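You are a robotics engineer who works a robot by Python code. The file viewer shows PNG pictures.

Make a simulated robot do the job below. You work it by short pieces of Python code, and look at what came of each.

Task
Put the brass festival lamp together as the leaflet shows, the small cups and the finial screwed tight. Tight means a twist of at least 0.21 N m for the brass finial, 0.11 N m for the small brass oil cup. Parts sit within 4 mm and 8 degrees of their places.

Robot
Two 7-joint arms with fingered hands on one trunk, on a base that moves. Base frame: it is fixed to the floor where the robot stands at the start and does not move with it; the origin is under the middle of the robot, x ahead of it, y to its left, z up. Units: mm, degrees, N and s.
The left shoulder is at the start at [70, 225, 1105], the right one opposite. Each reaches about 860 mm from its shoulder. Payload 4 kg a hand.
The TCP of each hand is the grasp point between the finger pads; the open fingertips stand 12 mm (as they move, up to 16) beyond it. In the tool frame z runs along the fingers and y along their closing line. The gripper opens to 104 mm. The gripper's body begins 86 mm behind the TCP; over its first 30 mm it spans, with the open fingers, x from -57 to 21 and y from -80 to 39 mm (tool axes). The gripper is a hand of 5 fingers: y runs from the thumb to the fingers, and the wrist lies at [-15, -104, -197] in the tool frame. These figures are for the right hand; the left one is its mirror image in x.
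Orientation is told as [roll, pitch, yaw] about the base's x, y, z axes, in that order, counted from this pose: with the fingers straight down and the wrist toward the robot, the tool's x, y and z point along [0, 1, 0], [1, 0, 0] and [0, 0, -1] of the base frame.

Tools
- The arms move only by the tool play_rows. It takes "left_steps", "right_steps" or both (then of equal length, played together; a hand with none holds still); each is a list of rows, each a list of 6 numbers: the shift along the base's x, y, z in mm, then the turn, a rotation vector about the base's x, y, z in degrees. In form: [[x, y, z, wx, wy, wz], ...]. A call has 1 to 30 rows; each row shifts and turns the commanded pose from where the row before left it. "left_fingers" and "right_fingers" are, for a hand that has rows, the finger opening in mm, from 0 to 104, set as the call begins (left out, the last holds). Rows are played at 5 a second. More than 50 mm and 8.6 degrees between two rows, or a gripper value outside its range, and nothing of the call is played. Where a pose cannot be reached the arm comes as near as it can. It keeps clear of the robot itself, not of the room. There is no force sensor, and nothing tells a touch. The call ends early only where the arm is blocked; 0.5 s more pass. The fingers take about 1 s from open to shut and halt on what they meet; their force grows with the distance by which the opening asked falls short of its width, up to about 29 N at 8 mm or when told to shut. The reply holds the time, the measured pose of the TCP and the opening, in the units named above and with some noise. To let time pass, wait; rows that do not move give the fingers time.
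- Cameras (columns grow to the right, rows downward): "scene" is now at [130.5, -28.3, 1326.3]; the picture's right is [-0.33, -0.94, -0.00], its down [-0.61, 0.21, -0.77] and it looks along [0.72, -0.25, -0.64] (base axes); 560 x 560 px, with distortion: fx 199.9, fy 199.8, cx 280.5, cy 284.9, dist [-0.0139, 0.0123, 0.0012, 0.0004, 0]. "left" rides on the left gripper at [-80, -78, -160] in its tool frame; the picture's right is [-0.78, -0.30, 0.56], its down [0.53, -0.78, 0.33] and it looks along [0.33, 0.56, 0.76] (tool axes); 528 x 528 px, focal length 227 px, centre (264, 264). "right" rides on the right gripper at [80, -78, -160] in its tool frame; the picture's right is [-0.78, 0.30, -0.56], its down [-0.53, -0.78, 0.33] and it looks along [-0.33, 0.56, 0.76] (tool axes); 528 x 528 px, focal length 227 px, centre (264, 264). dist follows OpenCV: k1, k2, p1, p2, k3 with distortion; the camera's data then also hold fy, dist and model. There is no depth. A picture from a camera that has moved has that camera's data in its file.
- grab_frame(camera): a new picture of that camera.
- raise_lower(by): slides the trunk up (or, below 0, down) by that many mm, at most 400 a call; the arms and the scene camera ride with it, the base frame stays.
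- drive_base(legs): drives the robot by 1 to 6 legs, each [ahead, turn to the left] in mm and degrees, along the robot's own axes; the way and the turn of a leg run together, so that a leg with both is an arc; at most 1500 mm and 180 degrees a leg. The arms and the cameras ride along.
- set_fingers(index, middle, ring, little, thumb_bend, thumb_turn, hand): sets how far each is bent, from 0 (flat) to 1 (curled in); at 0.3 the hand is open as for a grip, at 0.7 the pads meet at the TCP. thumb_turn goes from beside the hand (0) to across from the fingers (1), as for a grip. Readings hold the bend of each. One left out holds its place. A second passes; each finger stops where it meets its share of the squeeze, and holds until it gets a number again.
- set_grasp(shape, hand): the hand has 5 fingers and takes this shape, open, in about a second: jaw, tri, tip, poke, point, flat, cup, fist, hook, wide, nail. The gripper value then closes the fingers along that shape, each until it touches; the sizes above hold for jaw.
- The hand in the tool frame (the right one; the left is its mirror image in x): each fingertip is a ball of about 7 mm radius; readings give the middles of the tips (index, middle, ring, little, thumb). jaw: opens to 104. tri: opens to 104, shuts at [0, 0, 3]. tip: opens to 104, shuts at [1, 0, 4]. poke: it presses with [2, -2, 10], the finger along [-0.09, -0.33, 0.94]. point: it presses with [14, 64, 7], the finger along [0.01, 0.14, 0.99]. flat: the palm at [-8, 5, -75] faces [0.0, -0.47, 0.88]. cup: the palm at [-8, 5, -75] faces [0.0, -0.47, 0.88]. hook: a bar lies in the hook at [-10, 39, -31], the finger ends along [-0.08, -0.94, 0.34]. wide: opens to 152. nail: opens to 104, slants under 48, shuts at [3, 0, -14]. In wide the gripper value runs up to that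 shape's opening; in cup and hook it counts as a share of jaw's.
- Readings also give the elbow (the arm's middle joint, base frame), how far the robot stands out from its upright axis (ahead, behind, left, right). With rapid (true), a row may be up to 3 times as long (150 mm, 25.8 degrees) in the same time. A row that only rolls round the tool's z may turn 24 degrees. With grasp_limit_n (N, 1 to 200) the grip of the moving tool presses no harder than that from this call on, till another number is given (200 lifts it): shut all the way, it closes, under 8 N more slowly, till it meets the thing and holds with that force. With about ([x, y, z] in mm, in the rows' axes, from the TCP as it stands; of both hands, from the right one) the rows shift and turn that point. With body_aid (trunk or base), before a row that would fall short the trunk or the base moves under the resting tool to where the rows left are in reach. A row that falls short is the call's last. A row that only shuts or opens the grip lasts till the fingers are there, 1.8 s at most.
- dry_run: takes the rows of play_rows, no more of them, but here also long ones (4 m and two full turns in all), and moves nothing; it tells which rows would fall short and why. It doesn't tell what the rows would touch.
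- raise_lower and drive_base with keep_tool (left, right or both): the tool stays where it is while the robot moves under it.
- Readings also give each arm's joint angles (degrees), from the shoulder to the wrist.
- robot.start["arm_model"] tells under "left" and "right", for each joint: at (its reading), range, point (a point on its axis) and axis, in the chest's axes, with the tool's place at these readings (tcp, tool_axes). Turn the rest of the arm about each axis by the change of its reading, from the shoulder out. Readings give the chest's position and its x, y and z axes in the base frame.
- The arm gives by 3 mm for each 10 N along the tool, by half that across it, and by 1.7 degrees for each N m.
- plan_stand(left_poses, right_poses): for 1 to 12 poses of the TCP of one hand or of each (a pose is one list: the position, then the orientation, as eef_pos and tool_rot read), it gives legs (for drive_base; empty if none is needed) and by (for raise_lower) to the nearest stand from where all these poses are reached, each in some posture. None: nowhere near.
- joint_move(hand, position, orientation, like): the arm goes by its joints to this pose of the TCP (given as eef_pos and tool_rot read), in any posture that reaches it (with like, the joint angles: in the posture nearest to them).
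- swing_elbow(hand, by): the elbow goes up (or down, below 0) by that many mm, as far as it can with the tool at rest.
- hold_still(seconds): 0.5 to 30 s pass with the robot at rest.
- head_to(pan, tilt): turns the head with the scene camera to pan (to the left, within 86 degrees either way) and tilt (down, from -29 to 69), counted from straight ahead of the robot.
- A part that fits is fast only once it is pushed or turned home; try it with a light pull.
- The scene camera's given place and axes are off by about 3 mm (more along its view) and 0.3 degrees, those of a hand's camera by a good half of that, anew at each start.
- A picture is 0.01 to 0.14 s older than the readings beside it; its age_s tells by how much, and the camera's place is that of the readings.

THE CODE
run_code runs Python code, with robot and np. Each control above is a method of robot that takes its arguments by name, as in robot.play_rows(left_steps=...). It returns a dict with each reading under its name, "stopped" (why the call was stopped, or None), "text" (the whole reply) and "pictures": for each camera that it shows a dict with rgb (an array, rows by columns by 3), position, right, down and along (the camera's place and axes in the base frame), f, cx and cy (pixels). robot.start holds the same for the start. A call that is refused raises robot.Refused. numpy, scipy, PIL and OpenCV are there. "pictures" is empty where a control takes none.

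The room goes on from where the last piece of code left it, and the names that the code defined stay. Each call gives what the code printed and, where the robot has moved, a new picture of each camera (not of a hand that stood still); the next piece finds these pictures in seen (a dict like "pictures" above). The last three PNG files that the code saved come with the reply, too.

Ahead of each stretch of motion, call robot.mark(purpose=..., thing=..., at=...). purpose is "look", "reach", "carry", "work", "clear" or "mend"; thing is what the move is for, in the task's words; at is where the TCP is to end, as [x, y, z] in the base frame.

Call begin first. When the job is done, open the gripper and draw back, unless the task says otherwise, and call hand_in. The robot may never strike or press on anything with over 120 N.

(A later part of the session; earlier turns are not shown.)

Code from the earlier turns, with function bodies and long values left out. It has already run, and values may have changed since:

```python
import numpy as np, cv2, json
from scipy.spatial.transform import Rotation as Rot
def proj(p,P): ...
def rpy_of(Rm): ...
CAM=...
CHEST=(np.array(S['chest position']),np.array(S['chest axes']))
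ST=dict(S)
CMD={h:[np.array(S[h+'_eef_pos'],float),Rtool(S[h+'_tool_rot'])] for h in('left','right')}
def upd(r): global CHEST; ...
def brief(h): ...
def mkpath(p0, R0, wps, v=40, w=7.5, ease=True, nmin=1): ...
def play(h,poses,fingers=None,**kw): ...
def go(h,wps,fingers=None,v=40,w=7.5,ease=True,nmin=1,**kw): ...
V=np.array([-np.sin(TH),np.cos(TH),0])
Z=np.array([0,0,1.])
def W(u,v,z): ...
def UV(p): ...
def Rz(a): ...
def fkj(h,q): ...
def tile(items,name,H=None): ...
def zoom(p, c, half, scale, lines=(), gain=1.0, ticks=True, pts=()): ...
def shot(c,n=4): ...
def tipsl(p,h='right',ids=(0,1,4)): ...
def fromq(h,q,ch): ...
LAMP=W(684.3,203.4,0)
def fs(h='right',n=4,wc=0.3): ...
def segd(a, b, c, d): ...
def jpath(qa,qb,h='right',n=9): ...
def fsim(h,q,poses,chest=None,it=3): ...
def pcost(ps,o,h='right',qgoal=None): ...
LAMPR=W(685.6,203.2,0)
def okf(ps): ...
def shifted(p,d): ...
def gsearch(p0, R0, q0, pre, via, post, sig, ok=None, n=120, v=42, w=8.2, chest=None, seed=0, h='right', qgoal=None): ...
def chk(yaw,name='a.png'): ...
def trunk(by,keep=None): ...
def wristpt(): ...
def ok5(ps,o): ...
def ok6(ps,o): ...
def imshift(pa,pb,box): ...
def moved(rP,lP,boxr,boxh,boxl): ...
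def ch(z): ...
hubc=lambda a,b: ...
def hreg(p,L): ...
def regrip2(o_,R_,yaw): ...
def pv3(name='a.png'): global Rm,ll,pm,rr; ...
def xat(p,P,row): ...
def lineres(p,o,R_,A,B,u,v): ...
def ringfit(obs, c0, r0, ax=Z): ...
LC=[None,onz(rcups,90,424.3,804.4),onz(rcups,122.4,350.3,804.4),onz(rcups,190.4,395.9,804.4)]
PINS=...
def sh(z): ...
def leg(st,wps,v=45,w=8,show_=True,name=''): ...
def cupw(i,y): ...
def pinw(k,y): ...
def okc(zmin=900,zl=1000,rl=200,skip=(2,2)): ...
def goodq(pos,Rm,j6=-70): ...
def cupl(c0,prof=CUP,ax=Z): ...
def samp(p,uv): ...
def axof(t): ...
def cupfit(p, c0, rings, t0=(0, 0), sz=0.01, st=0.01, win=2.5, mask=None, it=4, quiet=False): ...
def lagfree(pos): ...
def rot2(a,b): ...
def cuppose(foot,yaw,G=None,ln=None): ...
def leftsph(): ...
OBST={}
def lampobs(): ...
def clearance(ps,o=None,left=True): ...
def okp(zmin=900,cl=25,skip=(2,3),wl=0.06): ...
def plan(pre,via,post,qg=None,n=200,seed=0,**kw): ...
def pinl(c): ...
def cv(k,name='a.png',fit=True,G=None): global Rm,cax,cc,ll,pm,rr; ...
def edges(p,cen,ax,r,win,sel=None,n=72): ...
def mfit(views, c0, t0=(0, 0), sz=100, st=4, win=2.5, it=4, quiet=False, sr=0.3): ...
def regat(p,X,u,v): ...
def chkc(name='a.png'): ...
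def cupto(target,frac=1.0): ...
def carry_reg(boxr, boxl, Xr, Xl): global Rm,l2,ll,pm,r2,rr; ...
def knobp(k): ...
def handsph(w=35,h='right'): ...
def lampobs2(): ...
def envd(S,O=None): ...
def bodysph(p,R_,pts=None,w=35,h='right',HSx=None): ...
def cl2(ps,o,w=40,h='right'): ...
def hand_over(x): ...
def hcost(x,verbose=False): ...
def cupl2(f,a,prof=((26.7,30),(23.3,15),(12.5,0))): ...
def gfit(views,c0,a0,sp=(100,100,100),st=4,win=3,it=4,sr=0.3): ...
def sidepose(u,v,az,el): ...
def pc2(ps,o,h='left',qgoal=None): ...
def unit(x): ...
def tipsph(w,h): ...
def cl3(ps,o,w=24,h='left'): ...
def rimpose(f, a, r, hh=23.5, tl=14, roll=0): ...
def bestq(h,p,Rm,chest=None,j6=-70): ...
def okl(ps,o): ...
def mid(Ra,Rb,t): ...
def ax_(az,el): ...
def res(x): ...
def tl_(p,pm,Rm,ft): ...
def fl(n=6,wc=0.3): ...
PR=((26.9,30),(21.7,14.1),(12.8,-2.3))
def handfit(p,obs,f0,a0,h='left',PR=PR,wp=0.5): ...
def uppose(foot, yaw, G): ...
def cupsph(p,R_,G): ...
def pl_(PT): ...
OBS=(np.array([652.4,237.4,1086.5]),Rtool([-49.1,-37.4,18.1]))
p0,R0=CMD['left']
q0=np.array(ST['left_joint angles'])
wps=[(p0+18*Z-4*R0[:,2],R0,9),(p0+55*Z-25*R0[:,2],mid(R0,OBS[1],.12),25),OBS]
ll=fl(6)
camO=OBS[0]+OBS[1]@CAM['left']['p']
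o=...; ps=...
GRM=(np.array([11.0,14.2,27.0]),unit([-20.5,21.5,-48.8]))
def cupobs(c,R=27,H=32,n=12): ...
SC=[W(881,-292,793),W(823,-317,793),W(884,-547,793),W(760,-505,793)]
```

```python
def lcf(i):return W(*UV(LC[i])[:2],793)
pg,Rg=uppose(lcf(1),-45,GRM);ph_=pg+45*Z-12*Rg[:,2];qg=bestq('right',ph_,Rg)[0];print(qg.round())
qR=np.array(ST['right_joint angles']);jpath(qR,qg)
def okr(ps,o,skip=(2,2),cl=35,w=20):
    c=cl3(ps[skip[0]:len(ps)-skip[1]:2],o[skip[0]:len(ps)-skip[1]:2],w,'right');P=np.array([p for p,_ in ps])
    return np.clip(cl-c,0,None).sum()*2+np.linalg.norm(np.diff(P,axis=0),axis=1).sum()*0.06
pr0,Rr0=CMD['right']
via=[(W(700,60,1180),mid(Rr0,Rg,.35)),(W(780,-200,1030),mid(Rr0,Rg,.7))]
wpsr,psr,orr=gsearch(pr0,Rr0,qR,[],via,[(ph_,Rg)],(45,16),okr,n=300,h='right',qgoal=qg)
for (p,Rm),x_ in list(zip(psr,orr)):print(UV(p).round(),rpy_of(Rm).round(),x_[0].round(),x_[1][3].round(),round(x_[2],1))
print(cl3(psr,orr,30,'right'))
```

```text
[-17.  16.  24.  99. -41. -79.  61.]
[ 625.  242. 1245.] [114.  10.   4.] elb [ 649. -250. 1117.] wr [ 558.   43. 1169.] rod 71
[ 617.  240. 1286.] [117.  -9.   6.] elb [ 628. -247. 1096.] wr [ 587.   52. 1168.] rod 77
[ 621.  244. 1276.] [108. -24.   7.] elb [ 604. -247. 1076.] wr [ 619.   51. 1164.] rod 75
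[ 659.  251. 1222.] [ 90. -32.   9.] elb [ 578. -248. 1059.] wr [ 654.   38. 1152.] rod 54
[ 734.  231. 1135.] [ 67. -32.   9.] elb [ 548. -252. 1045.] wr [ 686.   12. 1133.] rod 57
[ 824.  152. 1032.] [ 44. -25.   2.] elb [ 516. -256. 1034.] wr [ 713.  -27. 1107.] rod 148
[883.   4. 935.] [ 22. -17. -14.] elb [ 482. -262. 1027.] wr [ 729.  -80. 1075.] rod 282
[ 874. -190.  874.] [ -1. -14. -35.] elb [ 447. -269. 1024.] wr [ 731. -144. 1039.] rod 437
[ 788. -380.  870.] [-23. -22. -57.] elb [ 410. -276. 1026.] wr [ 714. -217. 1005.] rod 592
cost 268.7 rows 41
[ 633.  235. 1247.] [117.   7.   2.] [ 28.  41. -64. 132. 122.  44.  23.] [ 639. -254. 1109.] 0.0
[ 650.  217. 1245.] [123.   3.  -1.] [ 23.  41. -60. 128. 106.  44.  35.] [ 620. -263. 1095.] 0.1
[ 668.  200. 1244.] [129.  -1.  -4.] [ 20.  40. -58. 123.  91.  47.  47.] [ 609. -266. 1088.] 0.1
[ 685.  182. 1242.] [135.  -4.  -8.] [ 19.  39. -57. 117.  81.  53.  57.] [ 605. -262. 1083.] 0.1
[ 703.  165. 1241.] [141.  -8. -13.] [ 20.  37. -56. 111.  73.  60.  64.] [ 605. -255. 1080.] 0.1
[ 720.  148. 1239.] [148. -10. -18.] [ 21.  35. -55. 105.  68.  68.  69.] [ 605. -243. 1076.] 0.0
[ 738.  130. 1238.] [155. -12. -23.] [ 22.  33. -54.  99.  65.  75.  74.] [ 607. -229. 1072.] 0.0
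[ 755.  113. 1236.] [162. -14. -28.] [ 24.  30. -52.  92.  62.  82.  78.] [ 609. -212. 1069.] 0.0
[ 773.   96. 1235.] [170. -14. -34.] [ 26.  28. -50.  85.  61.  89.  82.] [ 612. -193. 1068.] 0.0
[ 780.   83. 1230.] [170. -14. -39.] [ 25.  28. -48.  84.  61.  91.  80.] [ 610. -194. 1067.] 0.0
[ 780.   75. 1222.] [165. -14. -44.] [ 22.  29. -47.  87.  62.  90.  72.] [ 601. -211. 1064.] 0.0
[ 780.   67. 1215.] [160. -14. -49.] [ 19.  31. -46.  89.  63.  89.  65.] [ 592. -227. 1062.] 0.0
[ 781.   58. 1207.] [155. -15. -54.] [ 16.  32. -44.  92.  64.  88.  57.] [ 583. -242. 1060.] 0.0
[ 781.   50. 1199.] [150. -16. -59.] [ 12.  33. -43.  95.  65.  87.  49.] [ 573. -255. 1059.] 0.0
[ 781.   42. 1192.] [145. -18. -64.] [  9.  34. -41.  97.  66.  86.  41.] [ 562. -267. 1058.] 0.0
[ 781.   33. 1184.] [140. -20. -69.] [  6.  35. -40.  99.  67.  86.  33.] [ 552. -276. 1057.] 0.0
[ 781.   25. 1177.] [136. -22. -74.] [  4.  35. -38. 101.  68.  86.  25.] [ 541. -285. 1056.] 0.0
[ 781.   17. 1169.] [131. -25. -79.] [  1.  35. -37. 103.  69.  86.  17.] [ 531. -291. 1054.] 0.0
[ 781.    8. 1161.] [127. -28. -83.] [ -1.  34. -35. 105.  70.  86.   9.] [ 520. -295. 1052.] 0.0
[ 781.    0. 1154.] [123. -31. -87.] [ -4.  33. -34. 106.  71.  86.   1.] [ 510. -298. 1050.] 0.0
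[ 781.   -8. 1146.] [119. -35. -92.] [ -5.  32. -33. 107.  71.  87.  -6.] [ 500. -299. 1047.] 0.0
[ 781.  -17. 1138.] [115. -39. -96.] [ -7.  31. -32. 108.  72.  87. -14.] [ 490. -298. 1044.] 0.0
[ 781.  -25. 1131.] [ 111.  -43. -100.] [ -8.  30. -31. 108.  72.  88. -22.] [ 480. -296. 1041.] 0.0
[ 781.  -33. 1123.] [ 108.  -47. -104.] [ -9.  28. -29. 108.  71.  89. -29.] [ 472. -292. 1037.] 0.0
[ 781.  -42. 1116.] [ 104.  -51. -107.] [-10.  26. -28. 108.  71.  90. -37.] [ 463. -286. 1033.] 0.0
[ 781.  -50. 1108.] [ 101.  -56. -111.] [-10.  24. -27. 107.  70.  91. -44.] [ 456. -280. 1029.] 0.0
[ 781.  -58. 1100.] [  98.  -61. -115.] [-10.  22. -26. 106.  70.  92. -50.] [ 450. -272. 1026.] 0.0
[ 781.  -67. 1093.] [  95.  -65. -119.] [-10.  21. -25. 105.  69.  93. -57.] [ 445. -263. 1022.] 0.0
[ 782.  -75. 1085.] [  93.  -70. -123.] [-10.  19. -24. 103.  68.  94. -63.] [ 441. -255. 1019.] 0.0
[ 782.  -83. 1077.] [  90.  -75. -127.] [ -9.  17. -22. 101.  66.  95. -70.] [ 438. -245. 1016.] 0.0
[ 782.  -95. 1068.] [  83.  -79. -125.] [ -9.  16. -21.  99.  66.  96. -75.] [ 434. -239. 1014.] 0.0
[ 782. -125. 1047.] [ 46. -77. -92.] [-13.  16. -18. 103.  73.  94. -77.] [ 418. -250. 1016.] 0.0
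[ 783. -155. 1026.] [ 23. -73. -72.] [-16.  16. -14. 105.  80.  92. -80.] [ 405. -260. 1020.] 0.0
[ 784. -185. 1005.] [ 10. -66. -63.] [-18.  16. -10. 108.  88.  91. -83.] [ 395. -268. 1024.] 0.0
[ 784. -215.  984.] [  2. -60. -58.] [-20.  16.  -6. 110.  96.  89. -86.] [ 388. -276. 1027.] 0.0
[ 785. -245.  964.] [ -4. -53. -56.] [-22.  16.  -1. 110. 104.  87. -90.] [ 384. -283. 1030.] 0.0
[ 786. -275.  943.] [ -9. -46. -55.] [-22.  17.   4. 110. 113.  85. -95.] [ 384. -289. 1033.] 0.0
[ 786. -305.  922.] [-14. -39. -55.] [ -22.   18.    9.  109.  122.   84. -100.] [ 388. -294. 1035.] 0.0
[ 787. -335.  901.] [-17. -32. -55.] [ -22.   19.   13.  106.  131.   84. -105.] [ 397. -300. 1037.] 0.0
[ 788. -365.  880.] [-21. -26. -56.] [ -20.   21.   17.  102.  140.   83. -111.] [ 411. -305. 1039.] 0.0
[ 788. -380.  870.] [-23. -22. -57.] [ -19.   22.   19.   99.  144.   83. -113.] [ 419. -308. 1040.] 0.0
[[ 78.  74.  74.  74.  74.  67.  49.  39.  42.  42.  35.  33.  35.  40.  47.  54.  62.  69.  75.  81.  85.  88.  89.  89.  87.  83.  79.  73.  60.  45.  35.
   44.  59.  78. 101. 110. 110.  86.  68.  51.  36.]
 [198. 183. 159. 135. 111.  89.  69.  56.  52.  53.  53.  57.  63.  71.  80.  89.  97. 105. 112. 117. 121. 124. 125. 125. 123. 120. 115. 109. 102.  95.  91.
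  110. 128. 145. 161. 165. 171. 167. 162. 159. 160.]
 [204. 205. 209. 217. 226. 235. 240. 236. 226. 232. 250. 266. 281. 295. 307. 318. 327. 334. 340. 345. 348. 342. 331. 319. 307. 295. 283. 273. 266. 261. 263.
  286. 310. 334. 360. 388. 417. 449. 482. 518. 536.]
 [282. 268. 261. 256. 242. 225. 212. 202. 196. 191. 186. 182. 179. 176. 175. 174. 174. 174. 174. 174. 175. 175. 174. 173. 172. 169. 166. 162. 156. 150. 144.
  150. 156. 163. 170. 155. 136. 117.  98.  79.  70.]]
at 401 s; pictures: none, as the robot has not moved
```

```python
def jsim(h,qa,qb,n=21):
    ps=[];o=[]
    for a in np.linspace(0,1,n):
        q=np.array(qa)+a*(np.array(qb)-qa);ps.append(fromq(h,q,CHEST));o.append((q,UV(fkj(h,q)[2]@CHEST[1]+CHEST[0]),0))
    return ps,o
for dz,dv in((0,0),(60,20),(100,60),(140,120)):
    p1=ph_+dz*Z+dv*V;q1=fsim('right',qg,mkpath(ph_,Rg,[(p1,Rg)],20,5))[-1][0]
    psj,oj=jsim('right',qR,q1);c=cl3(psj,oj,48,'right');print(dz,q1.round(),c.min(1));print(c[0])
    a,b=psj[0][0],psj[-1][0];print('off line',max(segd(p,p,a,b) for p,_ in psj),'low',min(p[2] for p,_ in psj)-b[2])
```

```text
0 [-17.  16.  24.  99. -41. -79.  61.] [ 28. 153. 153.  63.]
[ 80.  98. 112. 119. 119. 116. 111. 106.  90.  68.  39.  44.  85.  71. 108. 106. 101.  60.  57.  28.  38.]
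off line 225.5736247294045 low -5.957854951541094
60 [-16.  17.  25. 110. -40. -87.  53.] [ 37. 180. 162. 122.]
[ 80. 102. 119. 129. 132. 131. 128. 124. 109.  90.  58.  37.  66.  94. 112. 145. 134. 100. 104.  88.  98.]
off line 207.31653441228534 low -6.166626027578332
100 [-12.  16.  21. 116. -43. -96.  47.] [ 40. 185. 160. 164.]
[ 80. 105. 125. 137. 141. 142. 140. 136. 125. 103.  75.  40.  49.  97. 115. 140. 157. 130. 120. 139. 135.]
off line 193.93591993438247 low -4.120824220415216
140 [  -4.   14.   13.  120.  -50. -105.   42.] [ 40. 186. 157. 196.]
[ 80. 108. 131. 144. 149. 151. 149. 146. 140. 117.  90.  51.  40.  77. 122. 124. 131. 152. 150. 150. 169.]
off line 180.43004674455372 low -0.4411181413787517
at 401 s; pictures: none, as the robot has not moved
```

```python
for sh_ in (W(0,-140,0),W(20,-180,-20),W(40,-220,-40)):
    ps1=mkpath(pr0,Rr0,[(pr0+sh_,Rr0)],25,8);o1=fsim('right',qR,ps1);print(o1[-1][0].round(),o1[-1][2],cl3(ps1,o1,48,'right').min(1))
    for dz,dv in((0,0),(30,10)):
        p1=ph_+dz*Z+dv*V;q1=fsim('right',qg,mkpath(ph_,Rg,[(p1,Rg)],20,5))[-1][0]
        psj,oj=jsim('right',o1[-1][0],q1);c=cl3(psj,oj,48,'right');a,b=psj[0][0],psj[-1][0]
        print('  ',dz,c.min(1),c[0],'off',round(max(segd(p,p,a,b) for p,_ in psj)),'low',round(min(p[2] for p,_ in psj)-b[2]))
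```

```text
[ 13.  74. -59. 143. 106.  45.  49.] 37.969761458663 [ 84. 212. 212. 294.]
   0 [ 35. 157. 197.  67.] [139. 132. 127. 122. 113. 101.  86.  75.  59.  44.  65. 106. 111. 139. 140. 137. 104.  70.  62.  35.  38.] off 225 low 0
   30 [ 47. 176. 198.  97.] [139. 133. 129. 124. 118. 107.  91.  78.  69.  47.  57.  95. 117. 138. 156. 152. 125.  96.  91.  65.  67.] off 217 low 0
[  8.  83. -58. 143.  91.  49.  67.] 0.3716252051300547 [ 83. 211. 211. 294.]
   0 [ 38. 157. 212.  67.] [168. 154. 142. 129. 117. 104.  90.  77.  65.  63.  88. 116. 126. 157. 148. 140. 102.  74.  62.  39.  38.] off 234 low 0
   30 [ 60. 176. 211.  97.] [168. 154. 143. 131. 119. 107.  93.  83.  66.  60.  78. 116. 128. 156. 163. 154. 129. 100.  92.  68.  67.] off 227 low 0
[  4.  90. -60. 137.  81.  56.  82.] 0.0006983887224693782 [ 82. 210. 210. 293.]
   0 [ 38. 157. 225.  67.] [195. 174. 155. 138. 123. 103.  82.  67.  69.  86. 105. 117. 135. 148. 148. 137.  96.  73.  60.  39.  38.] off 235 low 0
   30 [ 62. 176. 223.  97.] [195. 173. 154. 137. 122. 107.  85.  67.  62.  79. 100. 119. 134. 164. 161. 151. 123.  99.  90.  69.  67.] off 228 low 0
at 401 s; pictures: none, as the robot has not moved
```

```python
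rs=np.random.default_rng(0)
def evq(q1):
    psj,oj=jsim('right',qR,q1,11);c=cl3(psj,oj,48,'right');a,b=psj[0][0],psj[-1][0];off=max(segd(p,p,a,b) for p,_ in psj)
    ps2=mkpath(*psj[-1],[(ph_,Rg)],42,8.2);o2=fsim('right',q1,ps2);c2=cl3(ps2[:-3],o2[:-3],30,'right')
    P=np.array([p for p,_ in psj+ps2])
    cost=np.clip(80-c.min(),0,None)*2+np.clip(60-c2.min(),0,None)*2+np.clip(off-130,0,None)+pcost(ps2,o2,'right',qg)+np.abs(q1-qR).max()*0.1+np.linalg.norm(np.diff(P,axis=0),axis=1).sum()*0.08+np.clip(q1[5]+25,0,None)*3
    return cost,c,c2,off,psj,ps2,o2
q1=qR+0.65*(qg-qR);b=evq(q1)
for it in range(500):
    y=q1+rs.normal(0,9*(1-it/600),7)*(rs.random(7)<0.5);e_=evq(y)
    if e_[0]<b[0]:b,q1=e_,y
print(round(b[0]),q1.round(),b[1][0],b[2][0],round(b[3]))
for p,Rm in b[4]+b[5][1::2]:print(UV(p).round(),rpy_of(Rm).round())
print([x_[0].round() for x_ in b[6][::3]],b[6][-1][0].round())
```

```text
90 [-45.  30.  36. 117.  25. -42.  44.] [ 80.  99. 112. 120. 110. 104.  89. 125. 143.  82. 105.] [99. 89. 80. 71. 64.] 95
[ 625.  242. 1245.] [114.  10.   4.]
[ 634.  229. 1267.] [118.   2.   4.]
[ 646.  214. 1273.] [117.  -6.   2.]
[ 662.  199. 1261.] [113. -12.  -1.]
[ 683.  182. 1233.] [106. -17.  -3.]
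[ 710.  157. 1188.] [ 95. -20.  -4.]
[ 741.  119. 1131.] [ 81. -21.  -5.]
[ 772.   58. 1066.] [ 65. -19.  -7.]
[ 796.  -29. 1002.] [ 49. -16. -10.]
[ 806. -143.  952.] [ 32. -12. -16.]
[ 795. -278.  928.] [ 14. -10. -24.]
[ 794. -300.  915.] [  5. -11. -31.]
[ 792. -329.  899.] [ -5. -13. -41.]
[ 790. -358.  882.] [-15. -18. -50.]
[ 788. -380.  870.] [-23. -22. -57.]
[array([-43.,  28.,  36., 118.,  20., -46.,  46.]), array([-30.,  19.,  30., 115., -11., -64.,  52.]), array([-19.,  16.,  25., 102., -38., -77.,  59.])] [-17.  16.  24.  99. -41. -79.  61.]
at 401 s; pictures: none, as the robot has not moved
```

```python
pj,Rj=b[4][-1]
ps=mkpath(p0,R0,wps,35,8)
robot.mark(purpose='clear',thing='large oil cup',at=[float(v) for v in OBS[0]])
play('left',ps);brief('left')
robot.mark(purpose='reach',thing='large oil cup',at=[float(v) for v in ph_])
r_=upd(robot.joint_move(hand='right',position=[float(v) for v in pj],orientation=[float(v) for v in rpy_of(Rj)],like=[float(v) for v in q1]));CMD['right']=[pj.copy(),Rj.copy()];brief('right')
if np.abs(np.array(ST['right_joint angles'])-q1).max()<15:
    go('right',[(ph_,Rg)],fingers=20,v=35,w=8,grasp_limit_n=12)
rr=fs('right',6);ll=shifted(shot('left',4),LAMPR-LAMP)
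PRB=((26.9,30),(21.7,14.1),(12.8,-2.3))
tile([zoom(rr,lcf(1)+15*Z,(45,45),9,gain=1.1,lines=cupl2(lcf(1),Z,PR)+tipsl(rr,ids=(0,4))),zoom(ll,PINS['left']+10*Z,(40,40),9,gain=1.5,lines=cupl2(PINS['left']-5.2*Z,Z,PR))],'a.png')
```

```text
left t 403.7 pos [653.2, 235.5, 1084.5] rot [-49.3, -37.6, 18.1] w 18.5 q [6.7, 53.2, -33.2, 119.2, -0.3, -3.5, 84.1] err [ 0.8 -1.9 -2. ] [-0.1 -0.2 -0.1] stopped None
right t 407.2 pos [721.9, -435.9, 927.9] rot [13.6, -9.9, -23.8] w 48.1 q [-44.0, 28.5, 36.8, 117.3, 26.2, -42.7, 41.7] err [ 0.2 -1.2  0.1] [-0.1 -0.   0.1] stopped None
right t 409.5 pos [694.1, -534.6, 871.0] rot [-22.6, -21.9, -56.6] w 19.9 q [-16.6, 15.3, 25.4, 99.0, -41.6, -77.7, 60.1] err [ 0.4 -1.7  1.1] [ 0.3 -0.   0.3] stopped None
at 410 s; pictures: scene, right, left, a.png
```

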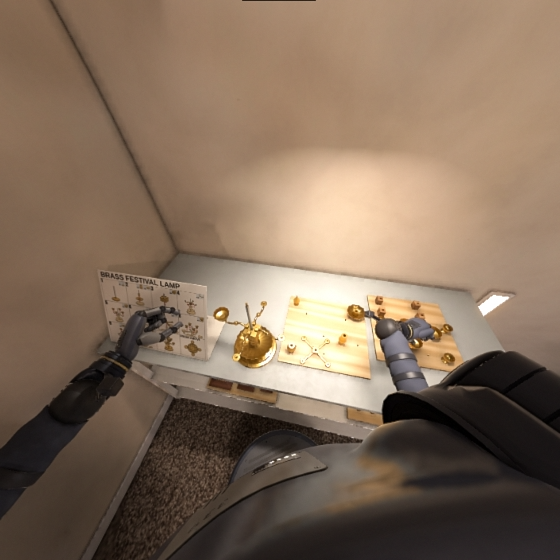

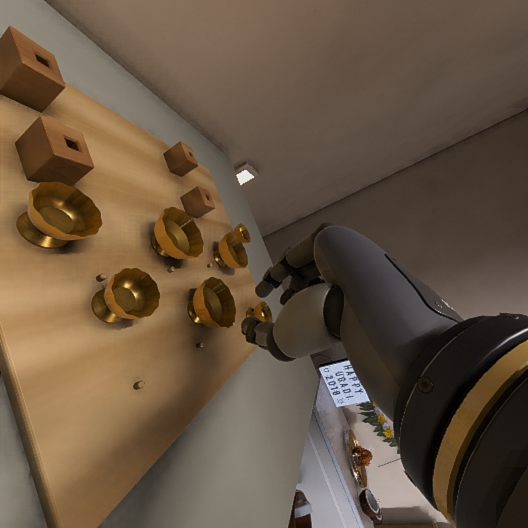

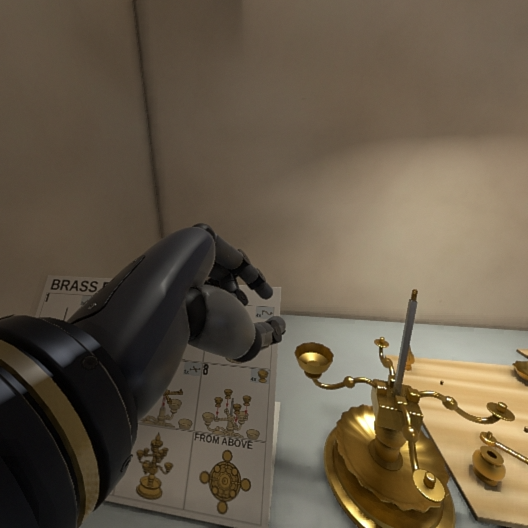

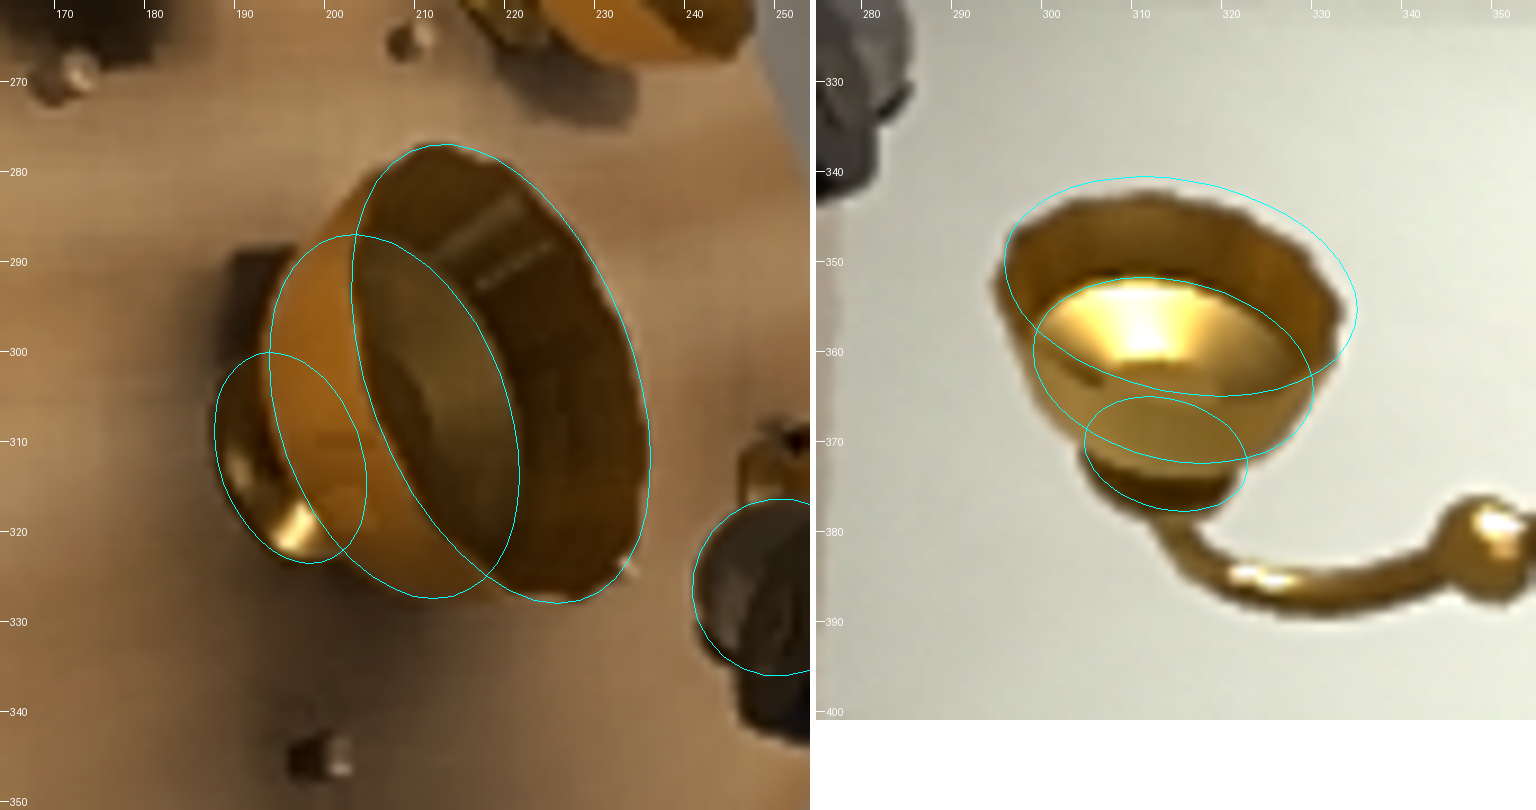

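```python
rS=rr
tile([zoom(rr,(60,213),(50,45),8,gain=1.5),zoom(rr,(127,295),(42,45),8,gain=1.5)],'a.png')
tile([zoom(rr,(232,246),(30,30),12,gain=1.6),zoom(rr,(260,315),(24,30),12,gain=1.8)],'b.png')
sc=shot('scene',6);tile([zoom(sc,(420,335),(55,45),12,gain=1.0)],'c.png')
for c in SC:print(proj(rr,c+15*Z),proj(sc,c+15*Z))
```

```text
[ 63.2 227.4] [380.4 321.8]
[129.8 308. ] [388.8 335.1]
[241.2 243.2] [445.3 331.8]
[259.8 320.5] [444.9 359.4]
at 410 s; pictures: a.png, b.png, c.png
```

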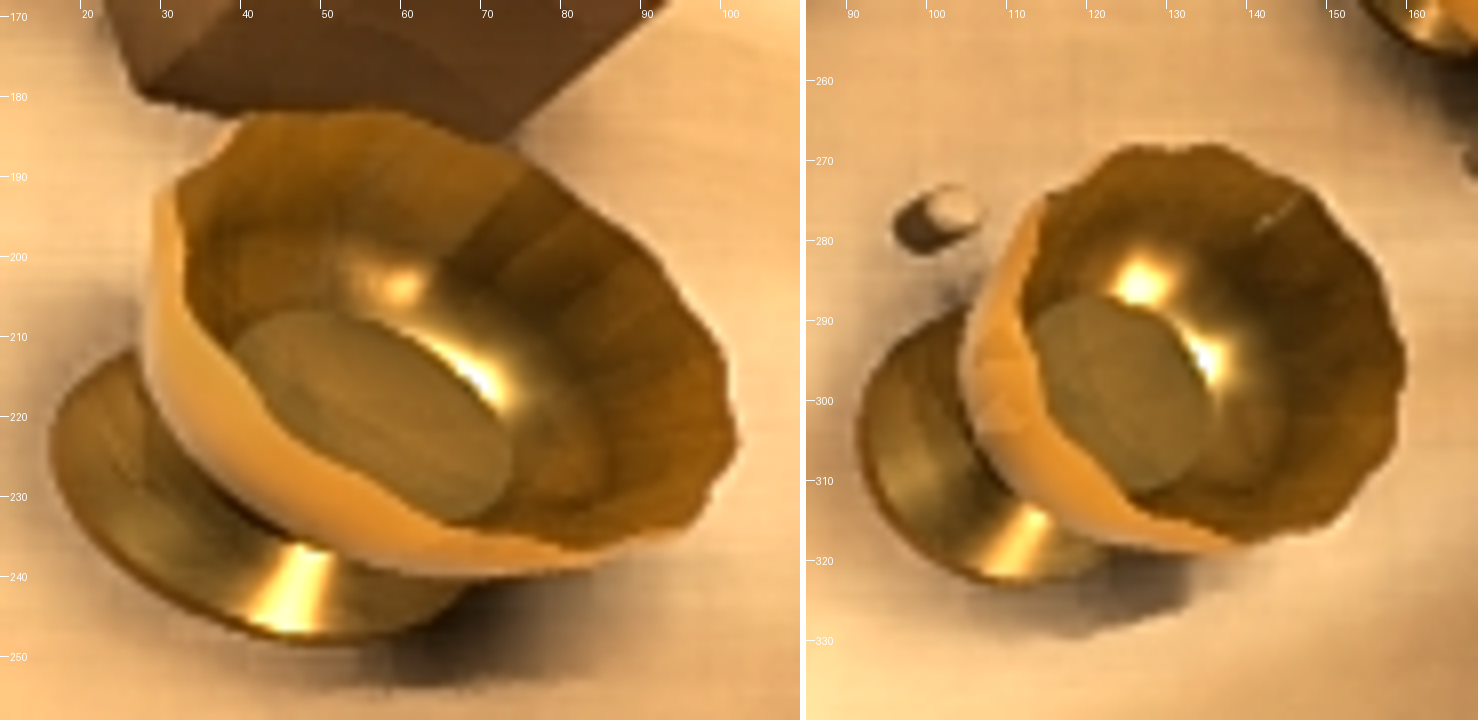

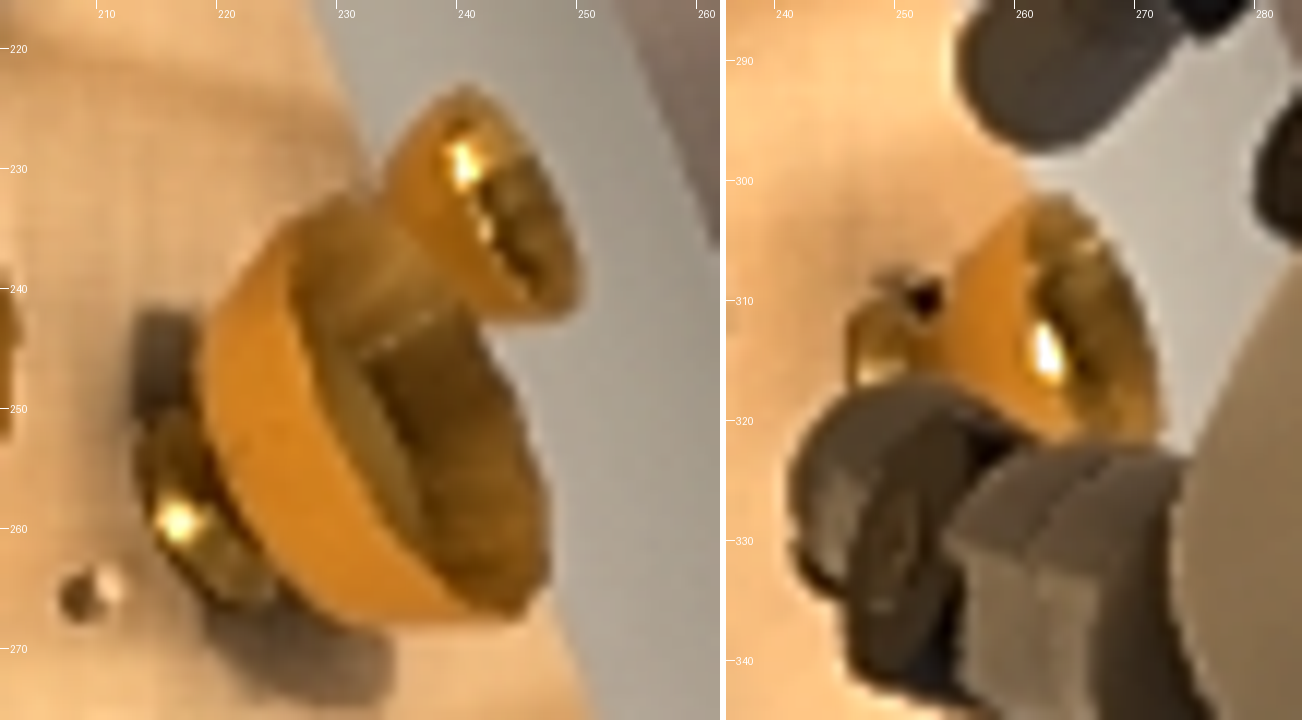

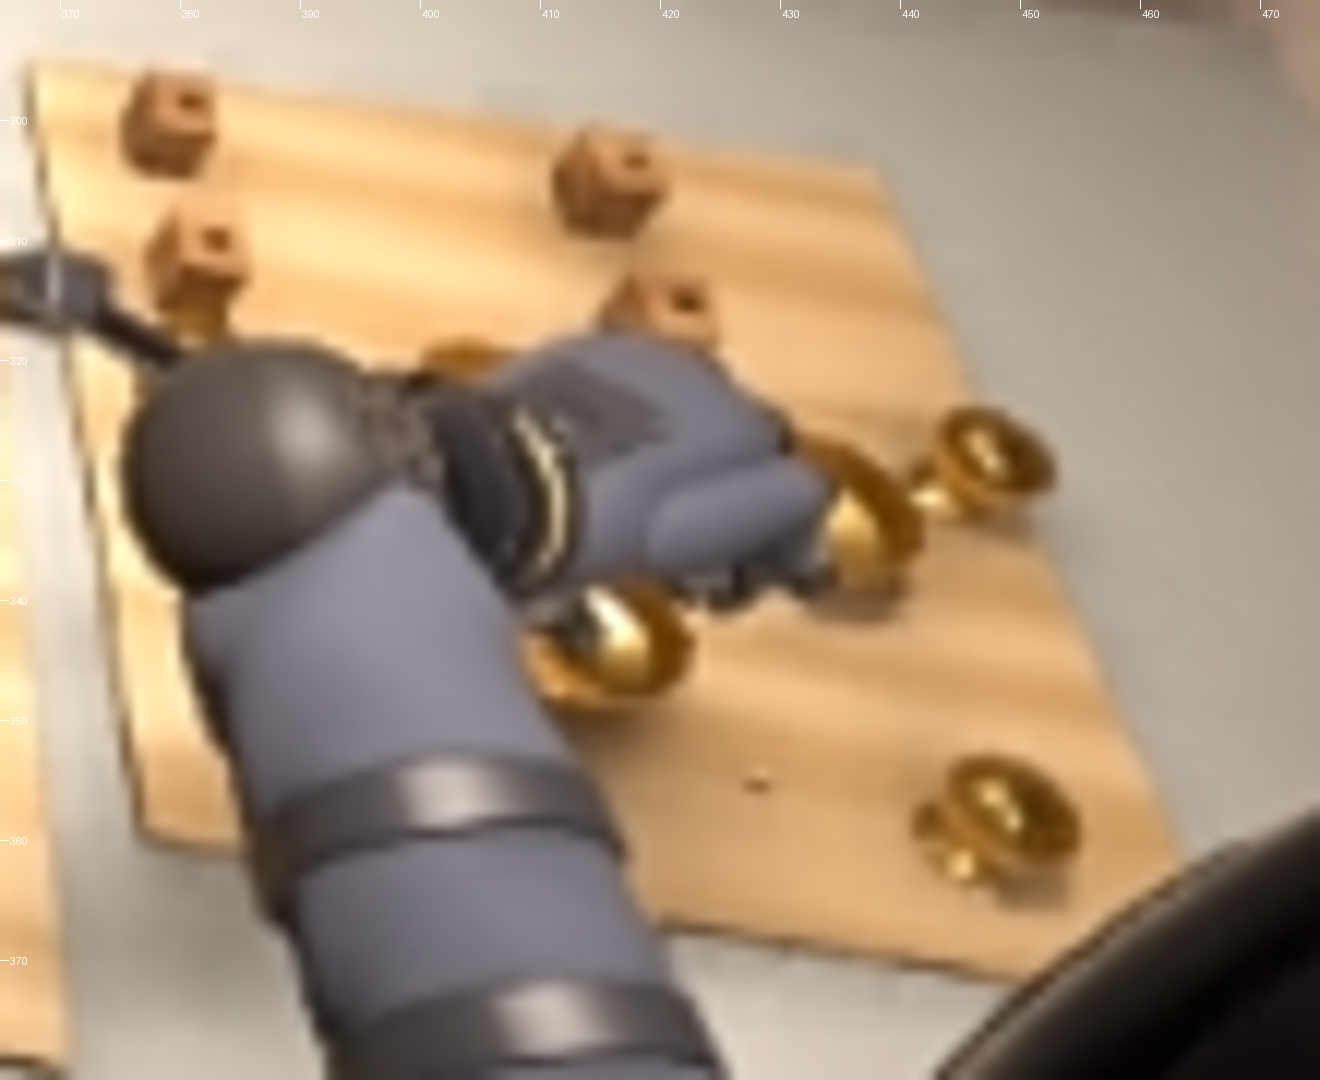

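```python
robot.mark(purpose='reach',thing='large oil cup',at=[float(v) for v in pg])
go('right',[(pg+14*Z,Rg,22),(pg,Rg,9)],v=20)
r0_=fs('right',4)
play('right',[tuple(CMD['right'])],fingers=0,grasp_limit_n=12);brief('right')
rr=fs('right',6);print(np.round(ST['right_fingertips'],1)[[0,4]])
tile([zoom(r0_,lcf(1)+15*Z,(42,42),9,gain=1.6,lines=cupl2(lcf(1),Z,PR)+tipsl(r0_,ids=(0,4))),zoom(rr,lcf(1)+15*Z,(42,42),9,gain=1.6,lines=cupl2(lcf(1),Z,PR)+tipsl(rr,ids=(0,4)))],'a.png')
```

```text
right t 410.9 pos [692.7, -538.9, 814.0] rot [-22.6, -22.1, -56.5] w 19.9 q [-14.9, 14.4, 24.0, 87.9, -45.2, -70.9, 67.9] err [ 0.6  0.  -0.7] [ 0.1 -0.1  0.4] stopped None
right t 412.2 pos [692.7, -539.1, 814.2] rot [-22.6, -22.1, -56.5] w 0.1 q [-14.9, 14.4, 24.0, 87.9, -45.2, -70.9, 67.8] err [ 0.6 -0.2 -0.5] [ 0.1 -0.1  0.4] stopped None
[[ 1.6  5.2  3.7]
 [ 0.  -7.3  3.1]]
at 412 s; pictures: scene, right, a.png
```

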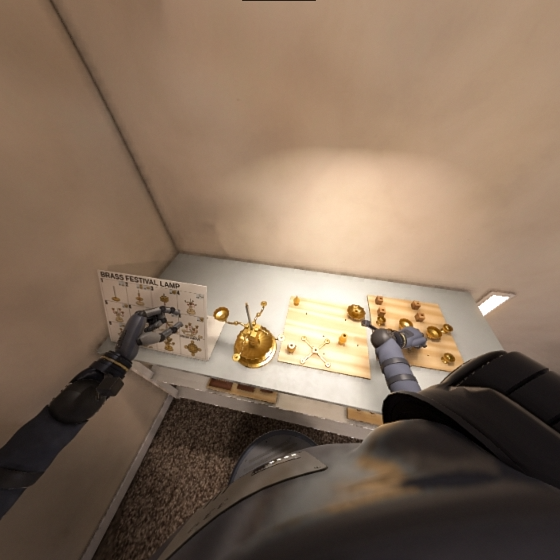

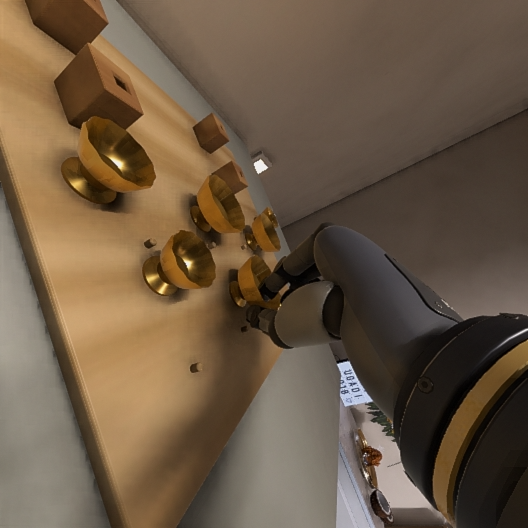

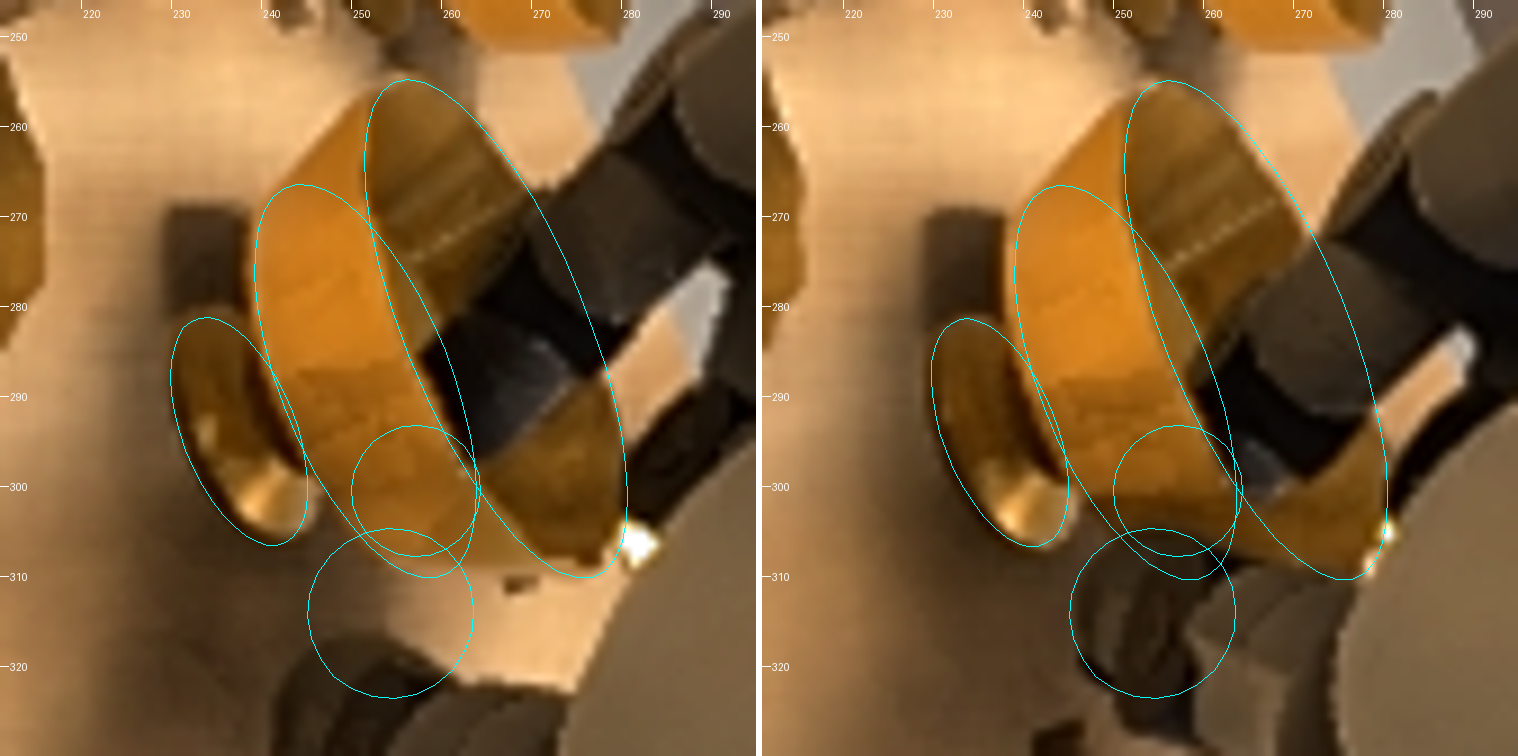

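```python
rS2=r0_;pm,Rm=rr['tool'];GCR=(Rm.T@(lcf(1)-pm),Rm.T@Z);OBST.pop('lc1',None)
def planto(tgt,G,pre,via,qg,n=160,post=[],w=18,cl=35,sig=(30,8),v=42):
    p0,R0=CMD['right'];q0=np.array(ST['right_joint angles']);O=lampobs2()
    def ok(ps,o):
        c=cl3(ps[2:-2:2],o[2:-2:2],w,'right');P=np.array([p for p,_ in ps]);k=np.clip(cl-c,0,None).sum()*2+np.linalg.norm(np.diff(P,axis=0),axis=1).sum()*0.06
        if G is not None:
            k+=sum(np.clip(np.degrees(np.arccos(min(1,(R_@G[1])[2])))-12,0,None) for _,R_ in ps)*0.5
            k+=sum(np.clip(25-envd(np.array([np.r_[p+R_@(G[0]+15*G[1]),28]]),O)[0].min(),0,None)*2 for p,R_ in ps[2:-3])
        return k
    wps,ps,o=gsearch(p0,R0,q0,pre,via,post+[tgt],sig,ok,n=n,qgoal=qg,v=v)
    for (p,R_),x_ in list(zip(ps,o))[::2]+[(ps[-1],o[-1])]:print(UV(p).round(),rpy_of(R_).round(),x_[0].round(),x_[1][3].round(),round(x_[2],1))
    print(cl3(ps,o,w,'right')[:2]);return ps
p,R_=CMD['right'];k='far';tgt=uppose(PINS[k]+20*Z,55,GCR)
robot.mark(purpose='carry',thing='large oil cup',at=[float(v) for v in tgt[0]])
go('right',[(p+28*Z,R_)],v=10)
r0_=rr;rr=fs('right',6);print(np.round(ST['right_fingertips'],1)[[0,4]]);pm,Rm=rr['tool']
tile([zoom(r0_,(255,285),(42,42),9,gain=1.6),zoom(rr,(255,285),(42,42),9,gain=1.6,lines=cupl2(pm+Rm@GCR[0],Rm@GCR[1],PR))],'a.png')
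ps=planto(tgt,GCR,[],[uppose(W(800,-330,900),-30,GCR),uppose(W(810,-100,1000),15,GCR)],bestq('right',*tgt)[0],post=[uppose(PINS[k]+W(0,-25,38),52,GCR)])
```

```text
right t 413.3 pos [692.3, -540.7, 841.0] rot [-22.6, -21.9, -56.6] w 0.0 q [-16.2, 15.1, 24.7, 93.6, -42.8, -74.2, 64.0] err [ 0.2 -1.8 -1.7] [ 0.3 -0.   0.3] stopped None
[[ 1.4  5.3  3.7]
 [-0.5 -6.4  3. ]]
cost 106.2 rows 16
[ 791. -367.  851.] [-23. -23. -53.] [-17.  15.  23.  96. -44. -75.  63.] [ 405. -268. 1024.] 0.0
[ 805. -290.  883.] [-27. -24. -38.] [-18.  14.  14. 105. -47. -74.  56.] [ 398. -268. 1024.] 0.0
[ 816. -219.  904.] [-25. -27. -23.] [-20.  16.   7. 112. -48. -68.  53.] [ 392. -277. 1028.] 0.0
[ 825. -150.  920.] [-22. -30.  -9.] [-22.  19.   1. 115. -47. -59.  54.] [ 394. -292. 1034.] 0.0
[834. -81. 936.] [-19. -34.   5.] [-21.  23.  -4. 116. -45. -48.  54.] [ 412. -306. 1040.] 0.0
[816.  -3. 959.] [-21. -31.  18.] [-14.  26. -13. 120. -35. -52.  42.] [ 449. -300. 1039.] 0.0
[796.  75. 982.] [-23. -26.  30.] [ -3.  27. -23. 122. -24. -59.  29.] [ 495. -271. 1034.] 0.0
[778. 152. 997.] [-23. -22.  41.] [  8.  24. -31. 120. -14. -63.  19.] [ 537. -224. 1033.] 0.0
[779. 169. 985.] [-23. -22.  43.] [  9.  23. -32. 116. -14. -60.  19.] [ 539. -216. 1032.] 0.0
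[[ 41.  36.  53.  80.  74.  67.  64.  72.  70.  66.  70.  81.  82.  70.  40.  27.]
 [140. 144. 152. 164. 176. 186. 192. 193. 190. 181. 173. 167. 164. 163. 155. 140.]]
at 413 s; pictures: scene, right, a.png
```

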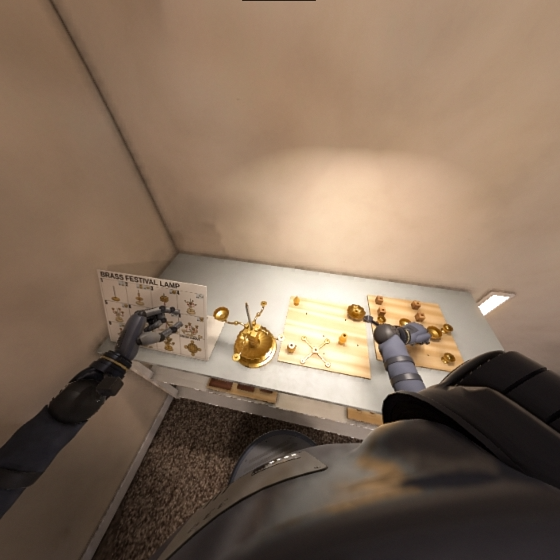

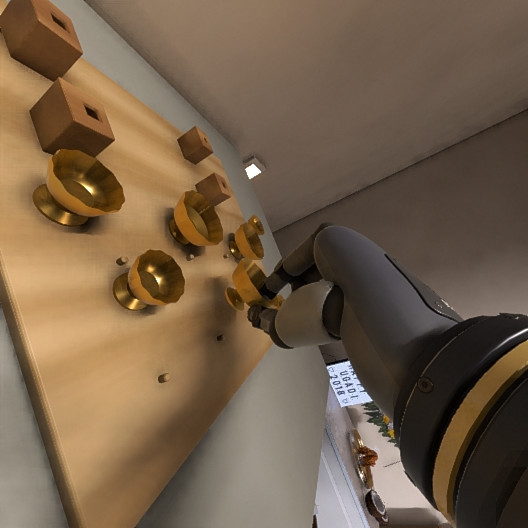

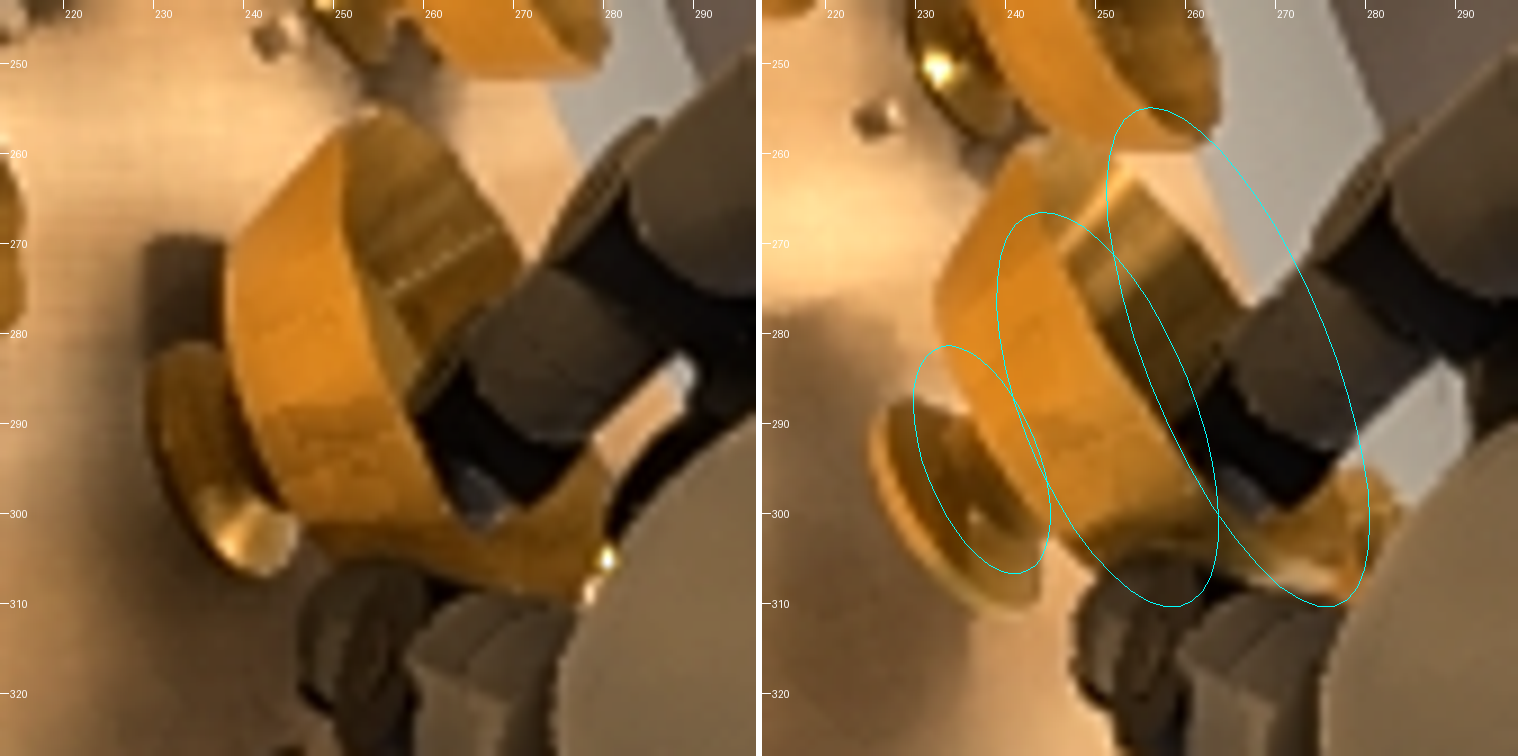

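```python
tile([zoom(rr,(255,285),(36,34),13,gain=1.9)],'b.png')
obs=[(0,(245,258)),(0,(242,262)),(0,(247,273)),(0,(254,285)),(0,(261,294)),(0,(255,264)),(0,(266,275.5)),(0,(283.5,300)),(0,(281,295)),(0,(279,307)),(1,(232,276)),(1,(235,286)),(1,(241,296)),(1,(248,304)),(2,(224.5,293)),(2,(229,287.2)),(2,(228,302)),(2,(235,309)),(2,(241,311.5))]
fh,ah=handfit(rr,obs,pm+Rm@GCR[0],Rm@GCR[1],h='right');print(UV(ah)*57.3,Rm.T@(fh-pm),Rm.T@ah*57.3,GCR[0],GCR[1]*57.3)
ft=np.array(ST['right_fingertips'])
for i in(0,4):
    c=pm+Rm@ft[i]-fh;print(i,round(np.linalg.norm(c-ah*(c@ah)),1),round(c@ah,1))
tile([zoom(rr,(255,285),(36,34),13,gain=1.9,lines=cupl2(fh,ah,PR))],'a.png')
```

```text
res [ 1.4  0.   0.8  0.2  0.2  1.5  1.3  2.6  1.5  1.2  0.4  0.2  0.3  0.3  1.4  2.3  0.9  0.1  1.1 -1.7] pinch h 14.9
[14.4 -3.8 55.3] [11.7  5.4 23.3] [-11.   32.7 -45.8] [10.9 13.7 26.5] [-20.5  21.5 -49. ]
0 13.5 17.5
4 23.7 11.8
at 413 s; pictures: b.png, a.png
```

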